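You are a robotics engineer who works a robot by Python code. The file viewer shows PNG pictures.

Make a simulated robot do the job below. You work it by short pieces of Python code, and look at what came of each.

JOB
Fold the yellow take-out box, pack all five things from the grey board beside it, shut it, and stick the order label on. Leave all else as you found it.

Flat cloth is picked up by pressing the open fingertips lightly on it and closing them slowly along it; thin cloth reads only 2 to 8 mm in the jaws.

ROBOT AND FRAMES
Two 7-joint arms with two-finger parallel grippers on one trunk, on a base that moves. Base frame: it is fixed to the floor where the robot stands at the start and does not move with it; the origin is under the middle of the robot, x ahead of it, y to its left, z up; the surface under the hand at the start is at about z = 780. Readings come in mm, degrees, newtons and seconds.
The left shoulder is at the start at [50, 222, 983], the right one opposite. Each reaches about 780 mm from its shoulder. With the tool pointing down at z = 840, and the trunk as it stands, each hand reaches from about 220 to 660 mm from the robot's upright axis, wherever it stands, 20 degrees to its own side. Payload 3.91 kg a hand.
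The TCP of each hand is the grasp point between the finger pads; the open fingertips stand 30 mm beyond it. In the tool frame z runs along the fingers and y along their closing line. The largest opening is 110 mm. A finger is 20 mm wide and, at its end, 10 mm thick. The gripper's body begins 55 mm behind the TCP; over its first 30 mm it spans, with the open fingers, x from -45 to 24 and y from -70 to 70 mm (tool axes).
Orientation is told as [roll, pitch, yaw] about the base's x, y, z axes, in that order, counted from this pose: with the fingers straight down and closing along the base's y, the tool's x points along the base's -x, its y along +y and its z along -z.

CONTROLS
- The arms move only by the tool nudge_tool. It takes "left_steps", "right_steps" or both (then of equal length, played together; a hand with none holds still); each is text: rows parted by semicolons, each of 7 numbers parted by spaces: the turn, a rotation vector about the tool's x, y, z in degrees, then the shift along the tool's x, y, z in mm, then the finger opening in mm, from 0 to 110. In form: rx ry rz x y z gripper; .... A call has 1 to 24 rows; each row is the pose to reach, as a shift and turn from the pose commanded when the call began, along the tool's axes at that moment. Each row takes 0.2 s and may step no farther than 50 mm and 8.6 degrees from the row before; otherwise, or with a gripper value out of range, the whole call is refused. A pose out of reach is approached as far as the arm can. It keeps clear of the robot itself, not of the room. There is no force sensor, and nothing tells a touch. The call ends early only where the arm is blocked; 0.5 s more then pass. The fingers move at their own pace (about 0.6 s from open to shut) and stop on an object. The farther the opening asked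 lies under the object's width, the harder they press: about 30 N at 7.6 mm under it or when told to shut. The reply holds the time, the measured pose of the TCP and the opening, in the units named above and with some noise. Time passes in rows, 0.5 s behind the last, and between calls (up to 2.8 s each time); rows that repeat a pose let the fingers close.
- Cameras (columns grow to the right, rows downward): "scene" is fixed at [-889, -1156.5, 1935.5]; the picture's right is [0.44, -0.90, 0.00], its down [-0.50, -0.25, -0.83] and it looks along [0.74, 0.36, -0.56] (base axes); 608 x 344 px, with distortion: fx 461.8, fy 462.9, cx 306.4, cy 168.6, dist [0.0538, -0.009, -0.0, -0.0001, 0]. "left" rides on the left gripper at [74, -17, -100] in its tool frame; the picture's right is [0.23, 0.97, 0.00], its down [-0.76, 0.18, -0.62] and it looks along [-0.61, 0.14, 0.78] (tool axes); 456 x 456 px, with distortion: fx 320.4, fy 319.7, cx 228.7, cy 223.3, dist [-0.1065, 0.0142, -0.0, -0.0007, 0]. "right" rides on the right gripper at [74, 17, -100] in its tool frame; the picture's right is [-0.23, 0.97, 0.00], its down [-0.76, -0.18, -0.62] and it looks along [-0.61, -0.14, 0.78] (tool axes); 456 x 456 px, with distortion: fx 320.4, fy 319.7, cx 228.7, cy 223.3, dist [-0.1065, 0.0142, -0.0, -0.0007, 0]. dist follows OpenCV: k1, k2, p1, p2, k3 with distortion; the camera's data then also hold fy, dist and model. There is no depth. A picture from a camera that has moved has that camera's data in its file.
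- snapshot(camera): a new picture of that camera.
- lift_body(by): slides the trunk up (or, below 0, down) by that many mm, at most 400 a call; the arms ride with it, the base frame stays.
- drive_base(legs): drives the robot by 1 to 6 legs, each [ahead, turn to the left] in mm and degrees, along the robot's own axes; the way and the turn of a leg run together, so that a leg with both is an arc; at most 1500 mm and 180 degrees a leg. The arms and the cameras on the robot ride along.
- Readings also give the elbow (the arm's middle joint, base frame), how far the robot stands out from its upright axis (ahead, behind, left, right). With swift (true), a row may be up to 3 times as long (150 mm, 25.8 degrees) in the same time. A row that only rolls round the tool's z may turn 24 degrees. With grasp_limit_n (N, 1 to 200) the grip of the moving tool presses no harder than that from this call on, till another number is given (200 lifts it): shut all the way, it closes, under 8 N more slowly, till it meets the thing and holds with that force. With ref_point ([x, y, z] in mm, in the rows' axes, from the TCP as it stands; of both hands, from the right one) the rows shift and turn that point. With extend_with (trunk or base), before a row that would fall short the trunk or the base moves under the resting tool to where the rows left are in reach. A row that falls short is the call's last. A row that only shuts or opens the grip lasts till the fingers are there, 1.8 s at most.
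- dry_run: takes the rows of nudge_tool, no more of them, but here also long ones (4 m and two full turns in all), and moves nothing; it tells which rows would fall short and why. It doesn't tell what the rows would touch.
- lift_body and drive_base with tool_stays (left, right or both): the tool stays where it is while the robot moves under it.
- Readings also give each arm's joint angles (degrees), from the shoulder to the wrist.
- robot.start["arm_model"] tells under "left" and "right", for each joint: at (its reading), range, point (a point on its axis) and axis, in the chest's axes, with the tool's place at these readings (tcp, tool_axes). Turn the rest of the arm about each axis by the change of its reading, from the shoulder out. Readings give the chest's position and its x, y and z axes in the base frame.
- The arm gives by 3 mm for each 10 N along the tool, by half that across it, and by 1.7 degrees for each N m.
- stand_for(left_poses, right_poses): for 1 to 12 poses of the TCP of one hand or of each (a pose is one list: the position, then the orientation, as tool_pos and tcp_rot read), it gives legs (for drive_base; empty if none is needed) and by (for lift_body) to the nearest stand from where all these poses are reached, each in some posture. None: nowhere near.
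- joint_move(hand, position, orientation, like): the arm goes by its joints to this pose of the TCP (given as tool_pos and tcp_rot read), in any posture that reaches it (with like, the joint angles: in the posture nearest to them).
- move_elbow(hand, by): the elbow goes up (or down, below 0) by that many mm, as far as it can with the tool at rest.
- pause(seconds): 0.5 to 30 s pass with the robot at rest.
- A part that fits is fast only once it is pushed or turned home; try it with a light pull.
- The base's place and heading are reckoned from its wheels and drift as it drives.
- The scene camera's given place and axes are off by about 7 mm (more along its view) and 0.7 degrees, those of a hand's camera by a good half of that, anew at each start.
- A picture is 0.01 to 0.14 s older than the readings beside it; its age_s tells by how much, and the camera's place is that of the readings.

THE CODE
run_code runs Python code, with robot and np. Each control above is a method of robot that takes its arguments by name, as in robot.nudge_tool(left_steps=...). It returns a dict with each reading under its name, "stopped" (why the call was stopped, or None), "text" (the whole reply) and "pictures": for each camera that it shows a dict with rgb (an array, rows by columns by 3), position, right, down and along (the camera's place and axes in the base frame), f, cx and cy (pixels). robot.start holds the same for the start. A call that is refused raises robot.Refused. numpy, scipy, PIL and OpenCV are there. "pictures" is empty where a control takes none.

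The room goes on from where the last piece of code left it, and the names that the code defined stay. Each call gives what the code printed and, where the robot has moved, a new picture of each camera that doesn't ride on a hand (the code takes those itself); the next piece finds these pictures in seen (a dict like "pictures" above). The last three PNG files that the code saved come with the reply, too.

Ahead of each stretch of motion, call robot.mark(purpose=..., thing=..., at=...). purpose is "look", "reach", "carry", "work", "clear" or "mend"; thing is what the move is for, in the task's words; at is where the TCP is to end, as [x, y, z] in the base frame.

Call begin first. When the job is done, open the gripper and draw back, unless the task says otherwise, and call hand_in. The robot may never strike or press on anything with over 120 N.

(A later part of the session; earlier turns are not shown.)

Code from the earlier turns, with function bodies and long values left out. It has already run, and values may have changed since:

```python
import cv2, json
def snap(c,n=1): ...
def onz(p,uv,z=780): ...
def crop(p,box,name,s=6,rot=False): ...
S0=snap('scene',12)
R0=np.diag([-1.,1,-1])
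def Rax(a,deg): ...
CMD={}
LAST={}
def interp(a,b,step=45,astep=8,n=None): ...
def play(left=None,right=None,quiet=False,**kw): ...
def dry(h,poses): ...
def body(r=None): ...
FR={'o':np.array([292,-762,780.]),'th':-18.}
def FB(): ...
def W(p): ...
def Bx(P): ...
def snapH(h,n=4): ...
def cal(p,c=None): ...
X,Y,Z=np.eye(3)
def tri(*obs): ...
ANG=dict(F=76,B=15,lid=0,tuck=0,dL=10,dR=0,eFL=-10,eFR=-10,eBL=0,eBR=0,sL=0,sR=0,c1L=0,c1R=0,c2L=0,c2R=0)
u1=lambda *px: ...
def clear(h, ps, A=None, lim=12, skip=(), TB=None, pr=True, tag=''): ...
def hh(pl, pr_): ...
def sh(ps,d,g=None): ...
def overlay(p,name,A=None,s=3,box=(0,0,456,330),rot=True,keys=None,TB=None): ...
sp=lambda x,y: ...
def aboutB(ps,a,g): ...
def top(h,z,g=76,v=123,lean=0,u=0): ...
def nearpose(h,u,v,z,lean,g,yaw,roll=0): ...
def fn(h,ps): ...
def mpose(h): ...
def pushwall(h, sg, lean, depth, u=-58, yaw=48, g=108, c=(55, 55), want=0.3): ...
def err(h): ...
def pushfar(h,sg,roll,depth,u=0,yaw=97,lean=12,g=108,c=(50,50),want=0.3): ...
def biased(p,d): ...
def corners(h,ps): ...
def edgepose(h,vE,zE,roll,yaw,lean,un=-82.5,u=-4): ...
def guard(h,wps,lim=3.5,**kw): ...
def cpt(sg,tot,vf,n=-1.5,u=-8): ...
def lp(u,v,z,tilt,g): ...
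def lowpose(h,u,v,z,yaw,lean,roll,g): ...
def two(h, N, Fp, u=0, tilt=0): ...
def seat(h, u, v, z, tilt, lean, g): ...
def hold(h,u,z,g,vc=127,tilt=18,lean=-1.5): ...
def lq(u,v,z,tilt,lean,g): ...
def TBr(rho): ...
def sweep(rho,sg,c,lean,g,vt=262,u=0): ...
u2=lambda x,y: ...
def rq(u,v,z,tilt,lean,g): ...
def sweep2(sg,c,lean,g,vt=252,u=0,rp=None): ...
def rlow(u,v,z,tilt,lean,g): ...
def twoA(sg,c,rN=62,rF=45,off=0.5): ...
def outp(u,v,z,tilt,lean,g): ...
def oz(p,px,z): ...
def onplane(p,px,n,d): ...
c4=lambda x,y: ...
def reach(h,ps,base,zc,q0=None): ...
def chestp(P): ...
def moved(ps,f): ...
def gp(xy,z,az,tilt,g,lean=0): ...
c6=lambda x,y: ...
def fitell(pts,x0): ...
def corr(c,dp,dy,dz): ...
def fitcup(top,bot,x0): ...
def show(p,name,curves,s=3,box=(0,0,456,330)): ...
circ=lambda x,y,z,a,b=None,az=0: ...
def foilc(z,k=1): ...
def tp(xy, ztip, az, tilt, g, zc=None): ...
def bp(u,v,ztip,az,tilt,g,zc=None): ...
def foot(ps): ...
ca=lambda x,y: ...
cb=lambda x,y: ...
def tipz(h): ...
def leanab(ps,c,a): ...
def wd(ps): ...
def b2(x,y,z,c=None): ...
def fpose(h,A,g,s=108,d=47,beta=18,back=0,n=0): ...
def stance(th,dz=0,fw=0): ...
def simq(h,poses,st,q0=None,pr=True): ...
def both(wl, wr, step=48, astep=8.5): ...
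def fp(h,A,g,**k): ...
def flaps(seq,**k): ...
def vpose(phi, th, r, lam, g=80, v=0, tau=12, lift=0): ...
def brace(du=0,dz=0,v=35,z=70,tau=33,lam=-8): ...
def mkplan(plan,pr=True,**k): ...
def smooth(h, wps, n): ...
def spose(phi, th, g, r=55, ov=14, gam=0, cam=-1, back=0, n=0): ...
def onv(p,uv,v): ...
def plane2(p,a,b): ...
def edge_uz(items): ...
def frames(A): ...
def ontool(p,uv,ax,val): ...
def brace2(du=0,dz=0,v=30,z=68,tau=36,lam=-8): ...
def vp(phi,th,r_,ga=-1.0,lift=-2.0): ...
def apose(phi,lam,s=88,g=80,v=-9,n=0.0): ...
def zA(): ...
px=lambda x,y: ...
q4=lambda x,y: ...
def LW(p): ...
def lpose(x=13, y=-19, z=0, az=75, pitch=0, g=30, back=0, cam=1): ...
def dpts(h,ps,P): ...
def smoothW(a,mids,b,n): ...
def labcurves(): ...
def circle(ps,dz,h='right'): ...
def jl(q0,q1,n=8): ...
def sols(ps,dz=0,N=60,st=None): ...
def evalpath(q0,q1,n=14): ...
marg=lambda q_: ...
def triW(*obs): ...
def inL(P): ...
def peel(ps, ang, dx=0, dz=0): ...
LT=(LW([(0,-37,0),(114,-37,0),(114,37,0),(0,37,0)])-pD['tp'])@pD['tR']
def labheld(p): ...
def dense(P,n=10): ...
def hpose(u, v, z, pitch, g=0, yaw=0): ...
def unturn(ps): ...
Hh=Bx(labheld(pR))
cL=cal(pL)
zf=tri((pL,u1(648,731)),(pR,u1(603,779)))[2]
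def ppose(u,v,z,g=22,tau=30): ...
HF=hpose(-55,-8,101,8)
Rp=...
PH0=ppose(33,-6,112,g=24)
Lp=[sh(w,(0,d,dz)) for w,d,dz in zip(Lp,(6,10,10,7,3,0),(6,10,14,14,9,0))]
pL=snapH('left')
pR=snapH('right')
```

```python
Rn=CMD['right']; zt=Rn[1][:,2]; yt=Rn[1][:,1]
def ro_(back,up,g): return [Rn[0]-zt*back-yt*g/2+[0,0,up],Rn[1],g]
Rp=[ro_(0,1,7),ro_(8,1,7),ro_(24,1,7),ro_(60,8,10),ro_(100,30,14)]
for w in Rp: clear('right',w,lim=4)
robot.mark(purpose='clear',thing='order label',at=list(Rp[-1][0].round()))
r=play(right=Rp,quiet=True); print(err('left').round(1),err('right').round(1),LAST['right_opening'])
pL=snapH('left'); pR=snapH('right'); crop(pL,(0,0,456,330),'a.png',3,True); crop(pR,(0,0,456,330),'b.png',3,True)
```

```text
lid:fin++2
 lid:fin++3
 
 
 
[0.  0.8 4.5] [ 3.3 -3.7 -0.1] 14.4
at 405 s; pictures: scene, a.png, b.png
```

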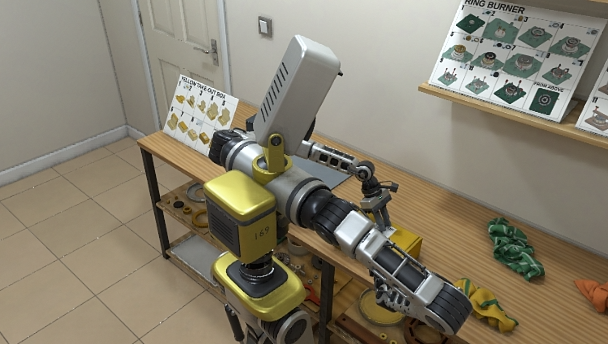

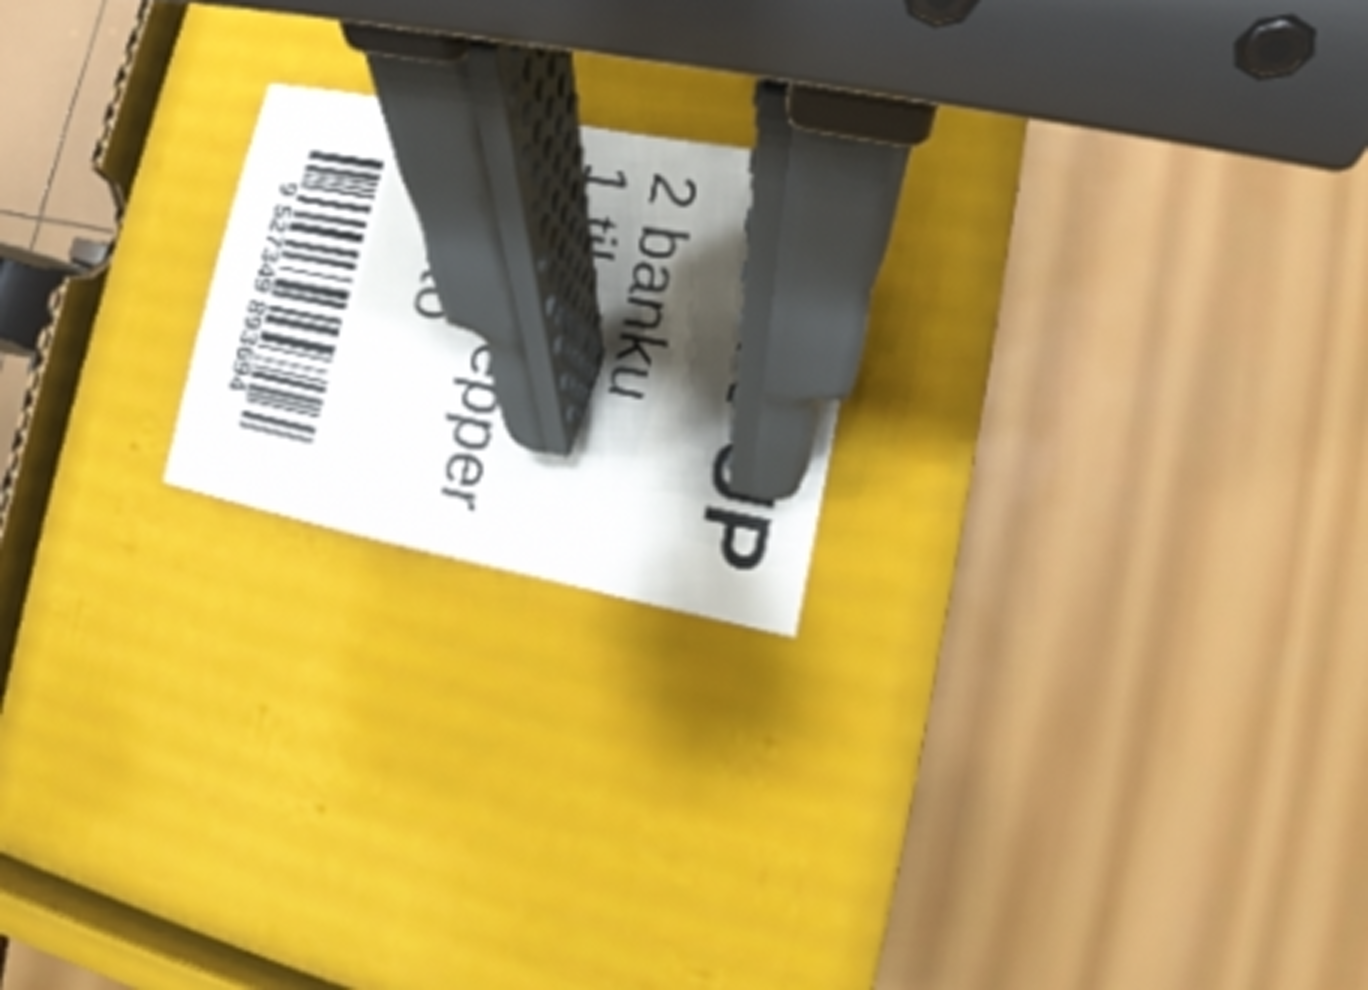

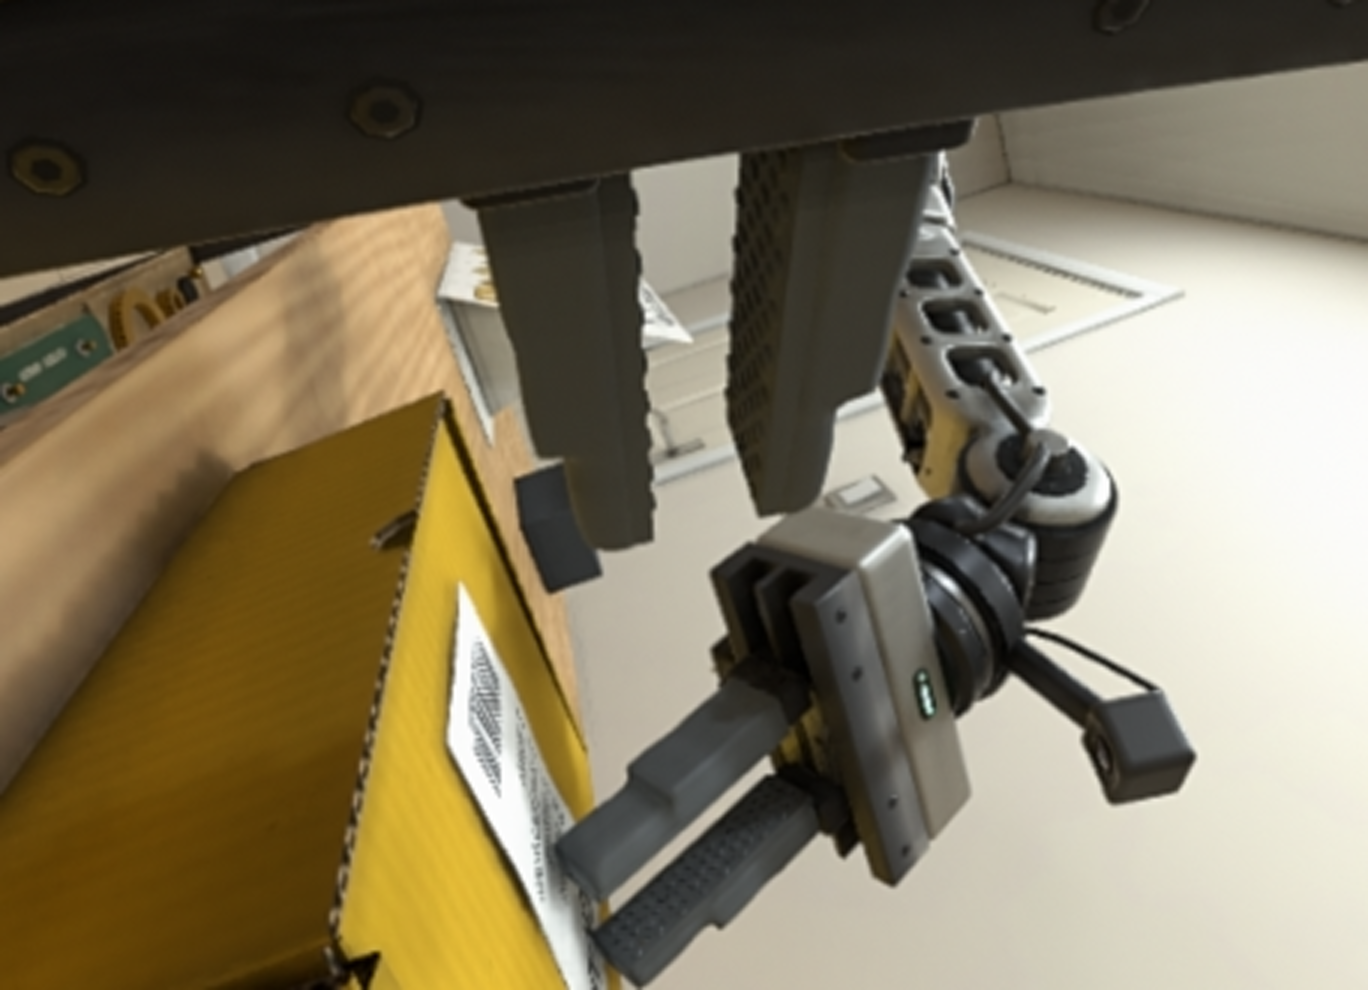

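```python
pS0=snapH('right',2)
robot.mark(purpose='work',thing='stroke the order label down on the lid',at=list(ppose(-49,-6,81,g=0)[0].round()))
r=play(left=[ppose(30,-6,82.2,g=18),ppose(24,-6,82.1,g=10),ppose(18,-6,82,g=2),ppose(10,-6,81.8,g=0)],quiet=True); print(err('left').round(1),LAST['left_opening'])
pL=snapH('left'); pR=snapH('right'); overlay(pL,'a.png',ANG,box=(0,0,456,330),s=3,keys=('F','lid')); crop(pR,(0,0,456,330),'b.png',3,True)
ga=lambda p: np.float32(p['rgb'][20:200,300:456].mean(2)); print(cv2.phaseCorrelate(ga(pS0),ga(pR)))
```

```text
[1.3 0.6 2.6] 0.0
((0.2560728174323259, 0.37058900259317795), 0.3347781769434611)
at 406 s; pictures: scene, a.png, b.png
```

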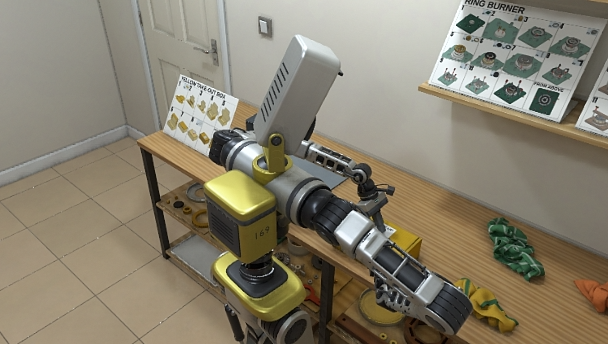

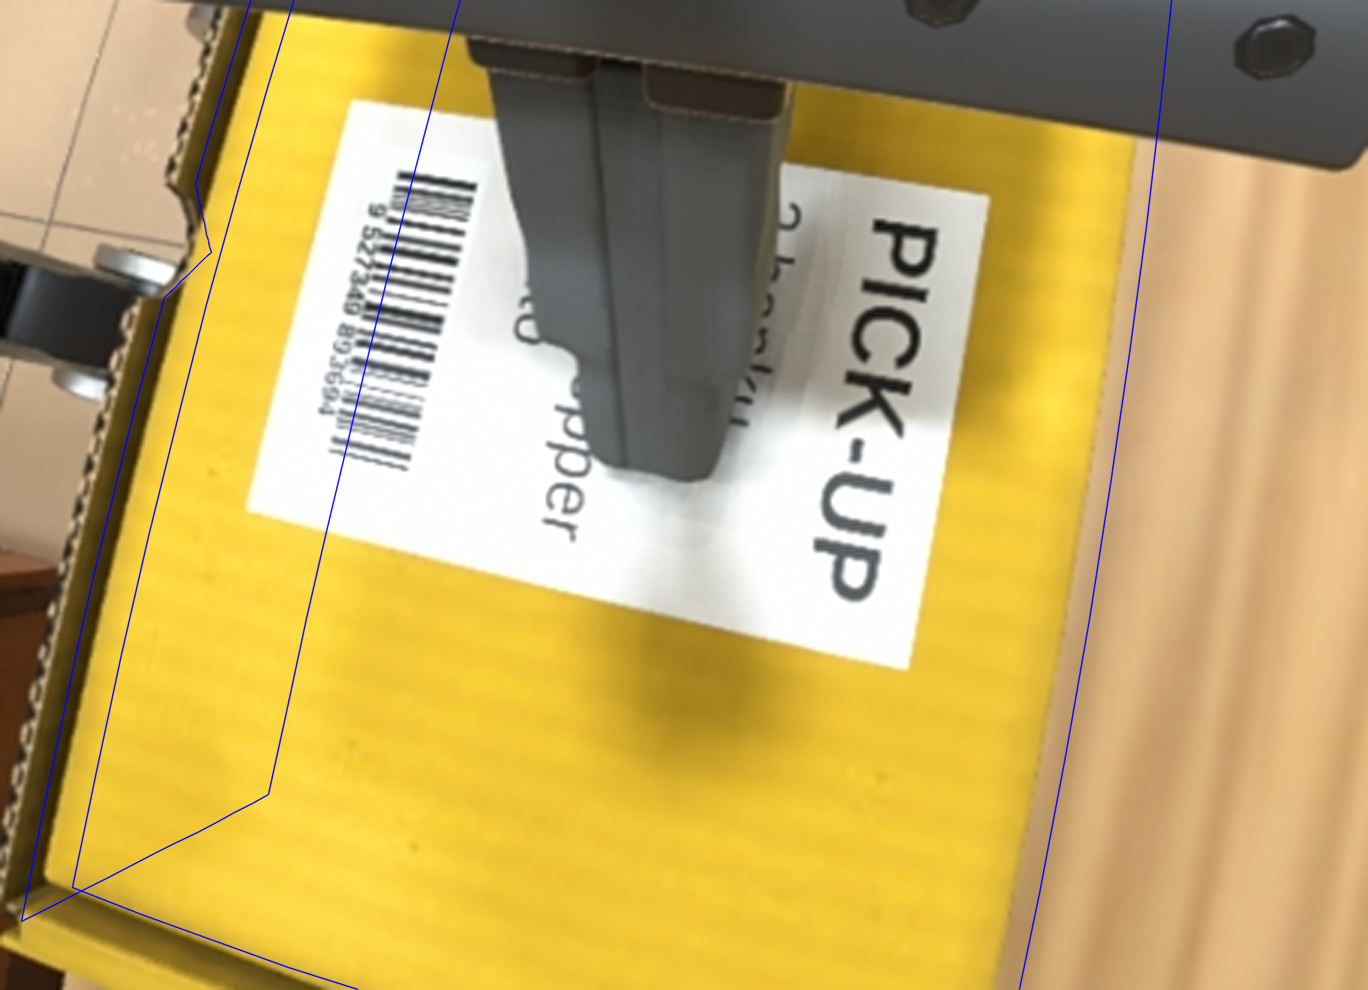

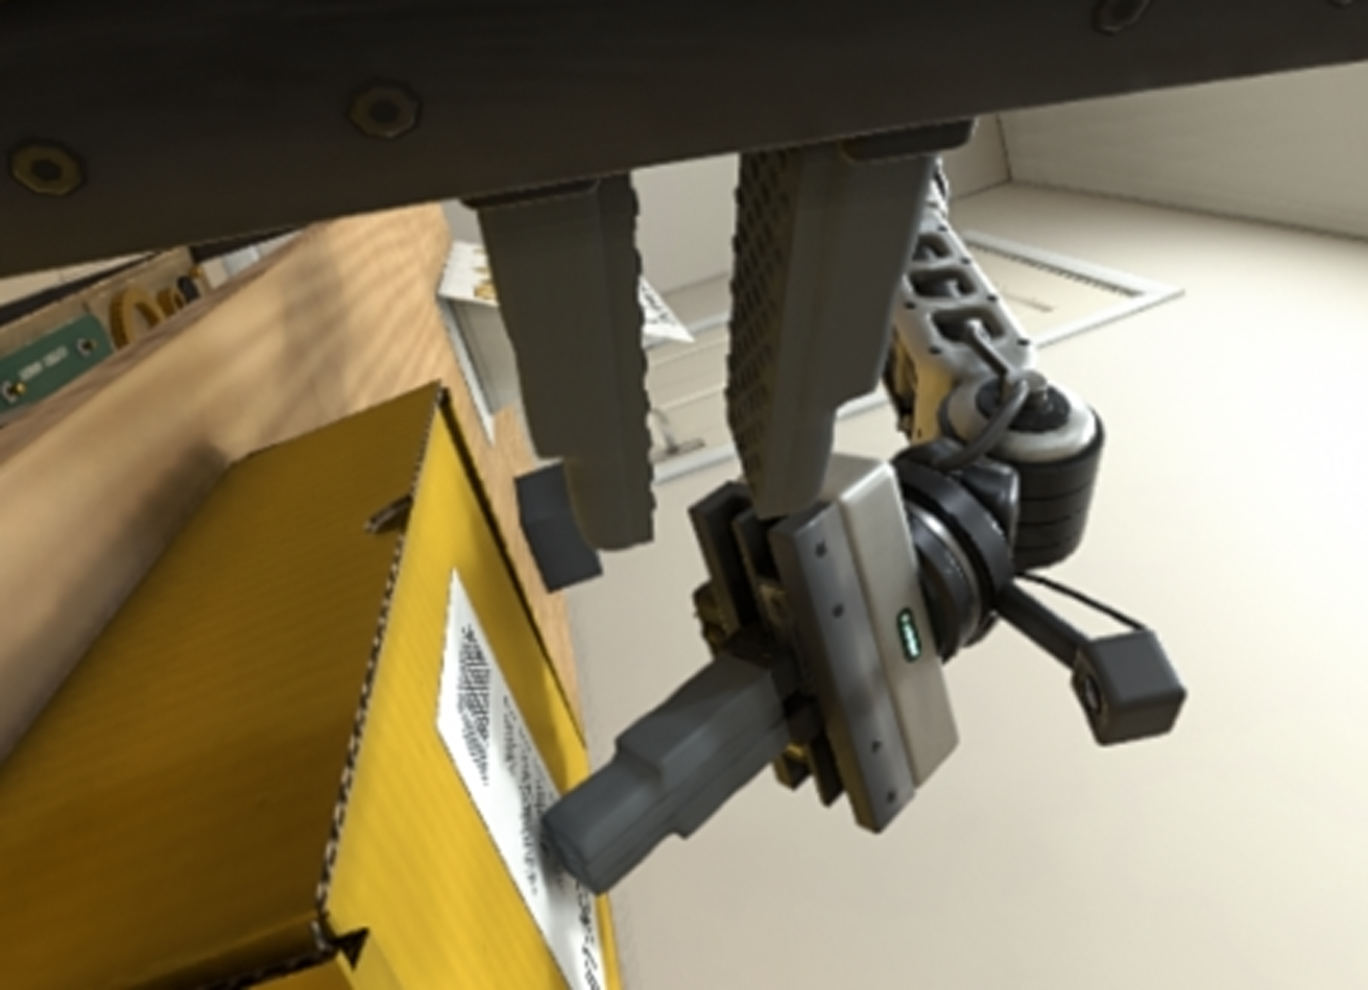

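```python
FR['o']=W([-4.5,0,0])
r=play(left=[ppose(5,-6,82.0,g=0),ppose(-6,-6,81.8,g=0),ppose(-17,-6,81.6,g=0),ppose(-28,-6,81.4,g=0),ppose(-39,-6,81.1,g=0),ppose(-49,-6,80.6,g=0)],quiet=True); print(err('left').round(1))
pL=snapH('left'); pR=snapH('right'); overlay(pL,'a.png',ANG,box=(0,0,456,330),s=3,keys=('F','lid')); crop(pR,(0,0,456,330),'b.png',3,True)
```

```text
[ 1.4 -0.8  2.3]
at 408 s; pictures: scene, a.png, b.png
```

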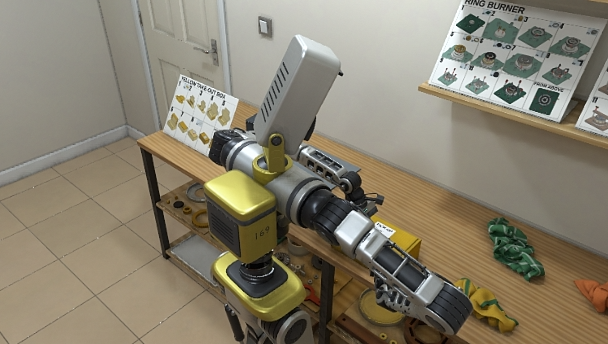

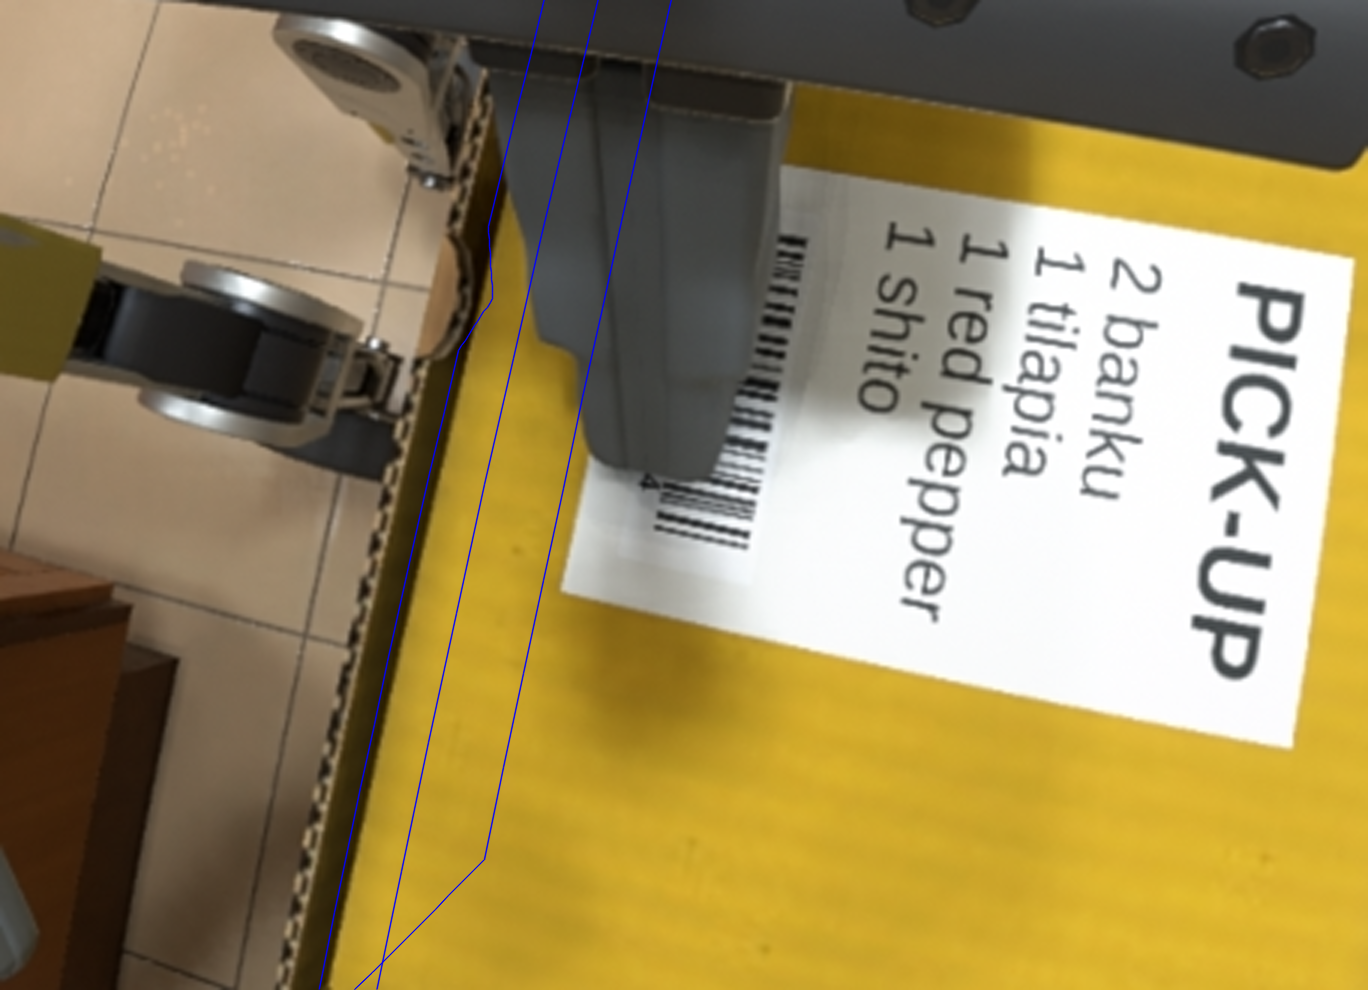

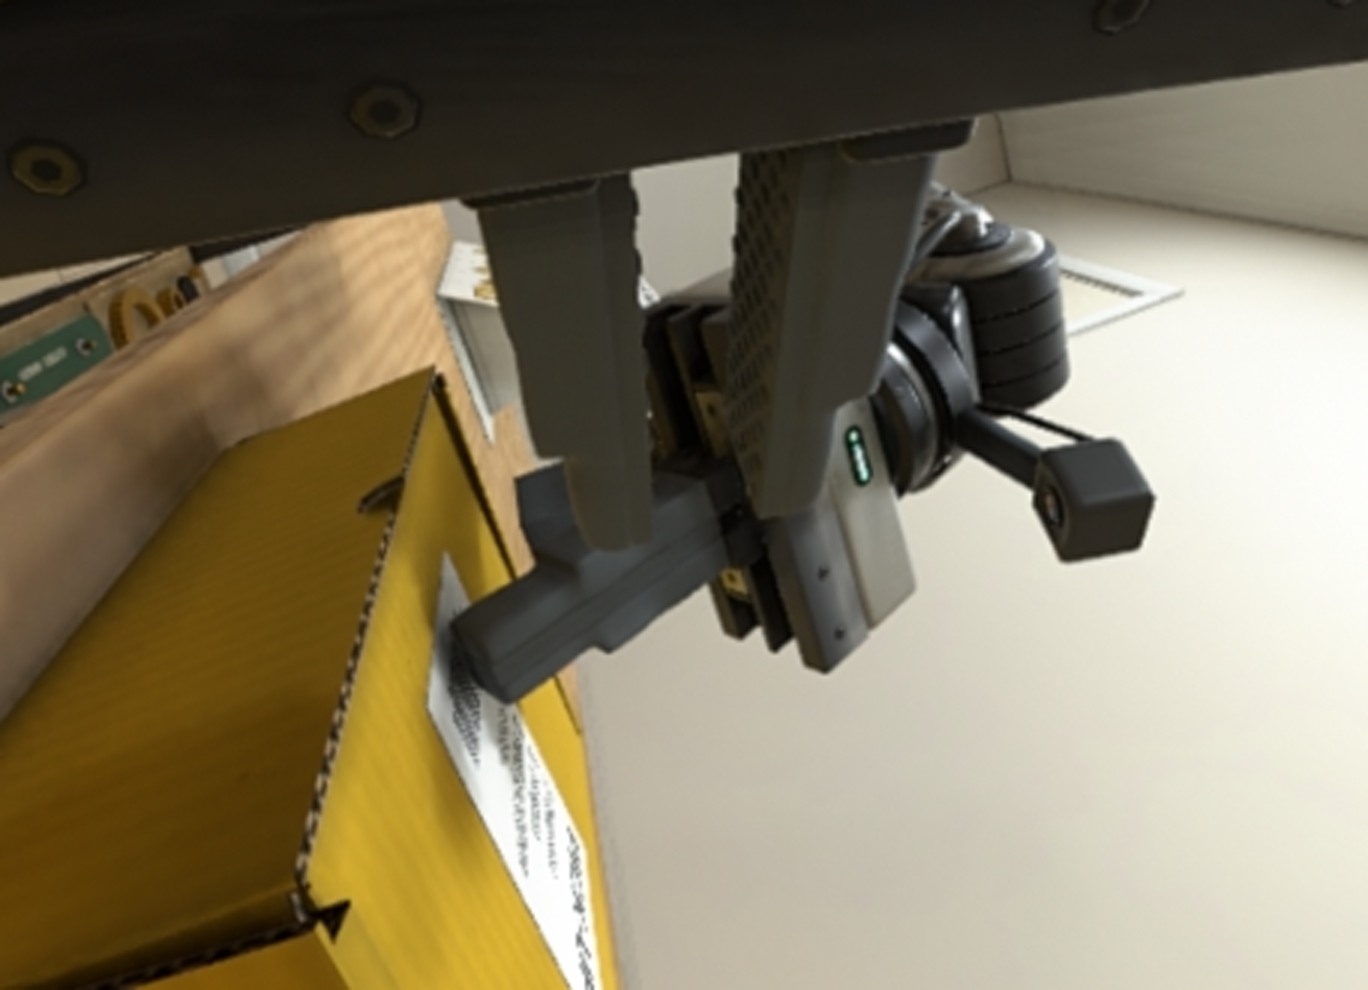

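```python
r=play(left=[ppose(-53.5,-6,80.4,g=0),ppose(-53.5,-6,78.6,g=0)],quiet=True); print(err('left').round(1))
FR['o']=W([-5,0,0])
L_=CMD['left']; R_=CMD['right']
Lp=[sh(L_,(0,0,14),0),sh(L_,(8,12,55),25),sh(L_,(18,42,92),55),sh(L_,(26,80,122),85),sh(L_,(30,118,142),105)]
Rp=[sh(R_,(0,-6,10),25),sh(R_,(0,-20,28),45),sh(R_,(0,-38,46),65),sh(R_,(0,-54,62),85),sh(R_,(0,-66,72),105)]
print([hh(a,b)[0] for a,b in zip(Lp,Rp)]); a=dry('left',Lp); b_=dry('right',Rp)
if 'every row' in a['text'] and 'every row' in b_['text']:
    robot.mark(purpose='clear',thing='finished take-out box',at=list(Lp[-1][0].round()))
    r=play(left=Lp,right=Rp)
pL=snapH('left'); pR=snapH('right'); crop(pL,(0,0,456,330),'a.png',3,True); crop(pR,(0,0,456,330),'b.png',3,True)
p=snap('scene',8); crop(p,(120,40,608,344),'c.png',3)
```

```text
[ 0.4 -0.7  3.8]
[88, 101, 143, 194, 242]
every row is in reach
every row is in reach
left [316.3, -740.4, 1031.9] [0.2, 29.9, 74.8] open 105.3 err [-1.1 -0.8 -0. ] 0.2 q [80.7, 42.0, -85.1, 114.0, -89.5, 62.6, -14.8] elb [331.2, -360.3, 1190.4]
right [136.7, -987.7, 1002.9] [-83.5, -5.3, 112.4] open 105.3 err [ 2.3 -0.5 -0.6] 0.1 q [31.6, 95.8, -88.9, 128.7, -119.7, -39.0, 87.9] elb [-214.9, -1143.5, 1236.1]
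t 410.4 stopped None chest [-73.0, -642.3, 1228.9] base [-79.0, -638.4, -20.4]
at 410 s; pictures: scene, a.png, b.png, c.png
```

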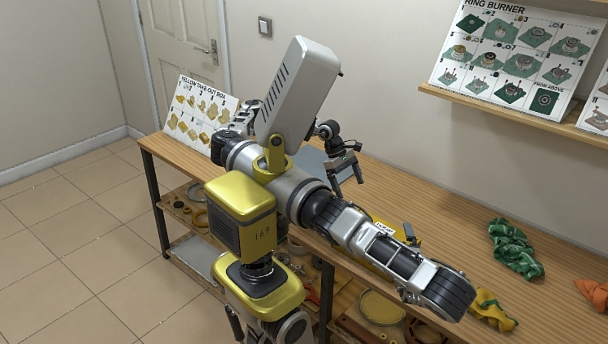

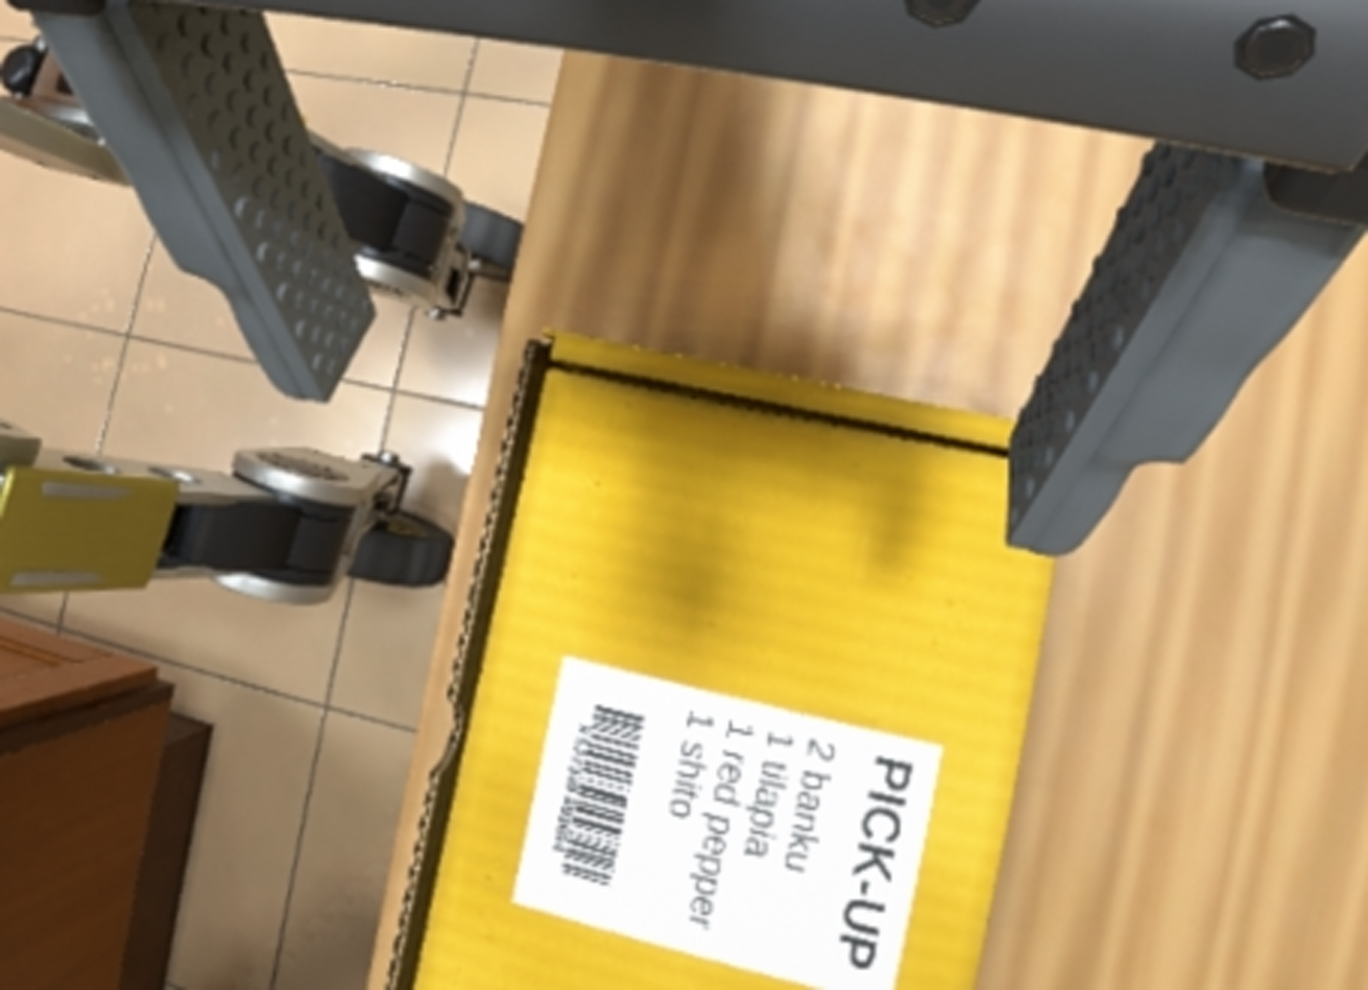

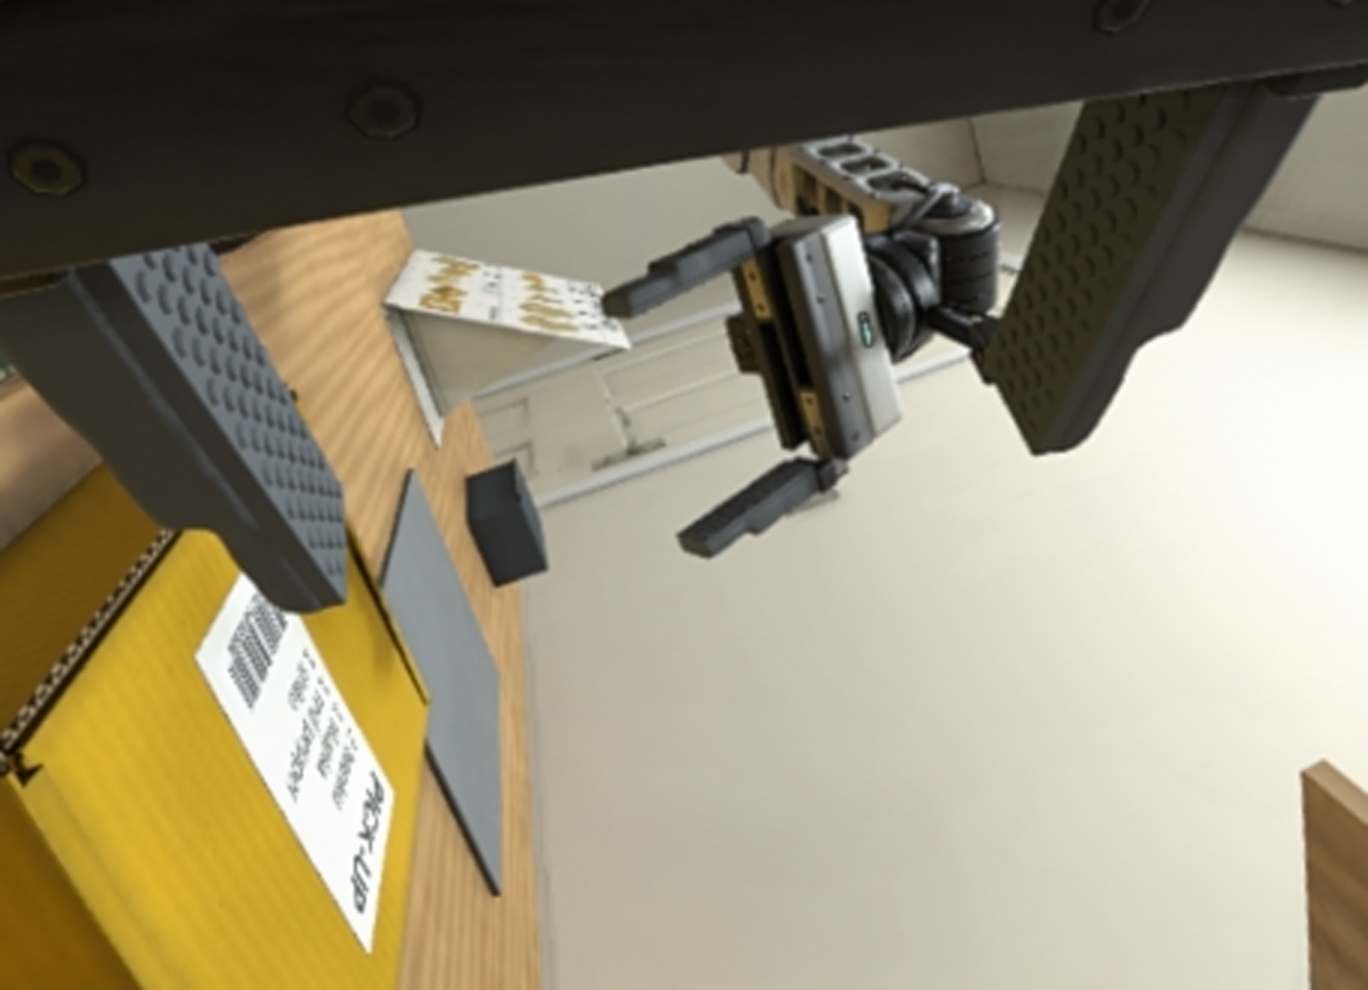

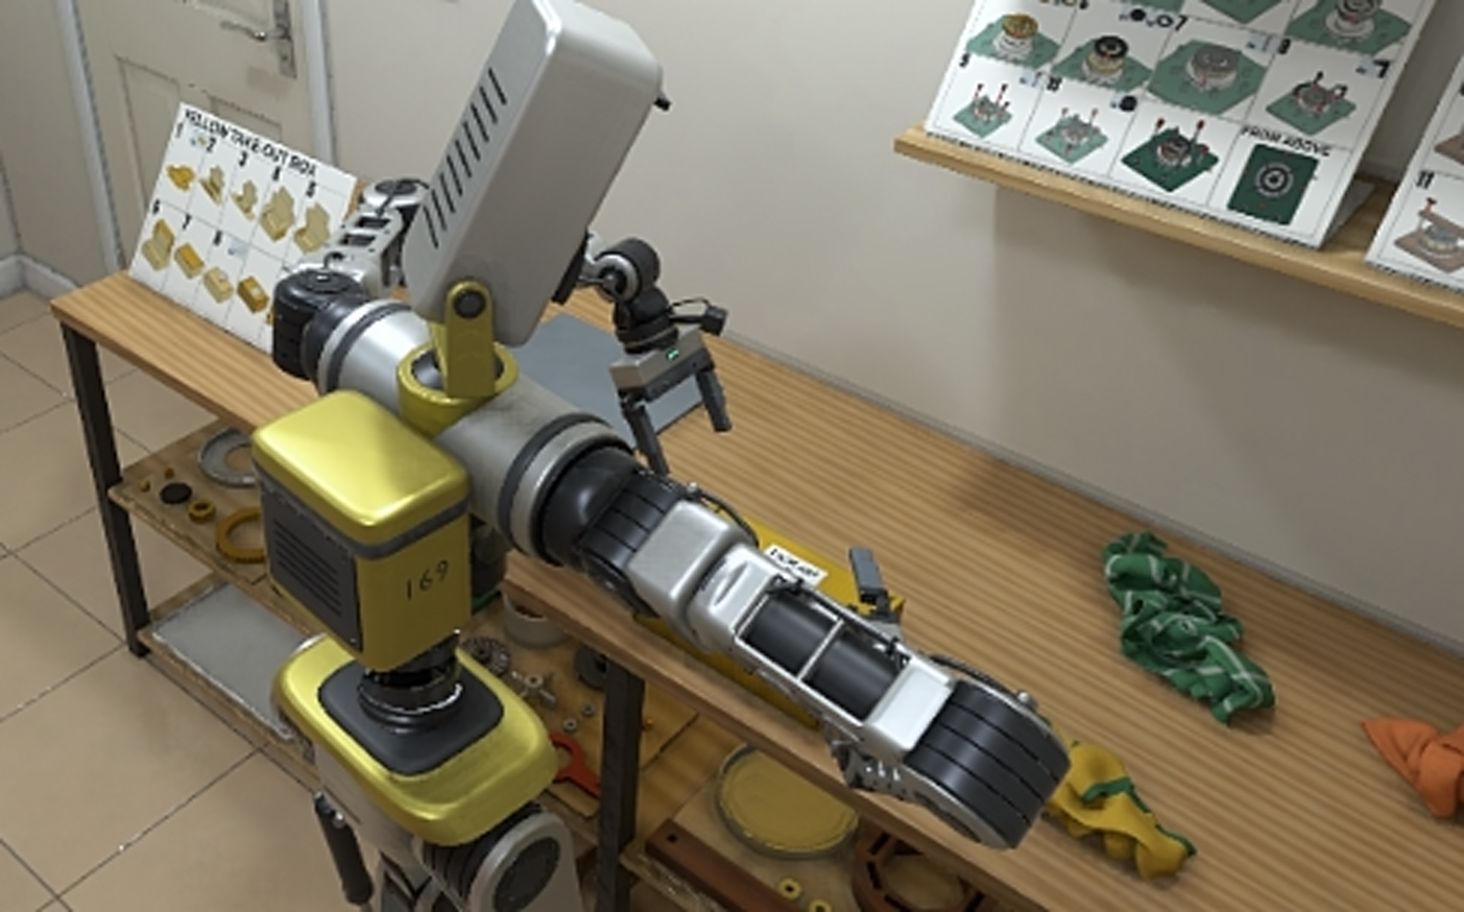

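```python
print('label NR',tri((pL,u1(513,902)),(pR,u1(195,656))),'label FL',tri((pL,u1(942,747)),(pR,u1(394,792))))
cL=cal(pL); print('NL',Bx(onz(cL,u1(563,657),780+83.5)[0]).round(1),'F top',[Bx(onz(cL,u1(x,y),780+82.5)[0]).round(1) for x,y in ((533,350),(395,980))],'lid front',Bx(onz(cL,u1(415,985),780+83)[0]).round(1),'lid back',Bx(onz(cL,u1(1000,860),780+85.5)[0]).round(1),'table edge',Bx(onz(cL,u1(440,600))[0]).round(1))
for h in ('left','right'): clear(h,mpose(h),lim=150,tag=h,skip=('base','dL','dR','eFL','eFR','eBL','eBR','c2L','c2R','sL','sR','B','tuck'))
p=snap('scene',8)
d=np.abs(p['rgb']-np.asarray(S0['rgb'],float)).mean(2); print({k:round(float(d[y0:y1,x0:x1].mean()),1) for k,(x0,y0,x1,y1) in dict(green=(486,216,546,282),yellow=(478,288,520,332),orange=(574,278,608,314),sheet=(165,75,205,140)).items()})
```

```text
label NR [-55.2 -45.7  81.5   0.3] label FL [58.4 29.9 85.   0.6]
NL [-54.8  30.2  83.5] F top [array([-84.8, 120. ,  82.5]), array([-86. , -79.4,  82.5])] lid front [-79.3 -78.6  83. ] lid back [80.8  1.8 85.5] table edge [-124.8   20.9    0. ]
left F:tip++137 lid:tip++136,tip-+135 c1L:tip++135,tip-+135
right F:tip++81,fin++91,blk++126,body+142 lid:tip++87,fin++100,blk++137 c1R:tip++81,fin++92,blk++129,body+145
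{'green': 1.0, 'yellow': 2.4, 'orange': 0.5, 'sheet': 4.3}
at 410 s; pictures: none, as the robot has not moved
```

Request:
hand_in()

```text
Handed in.
```

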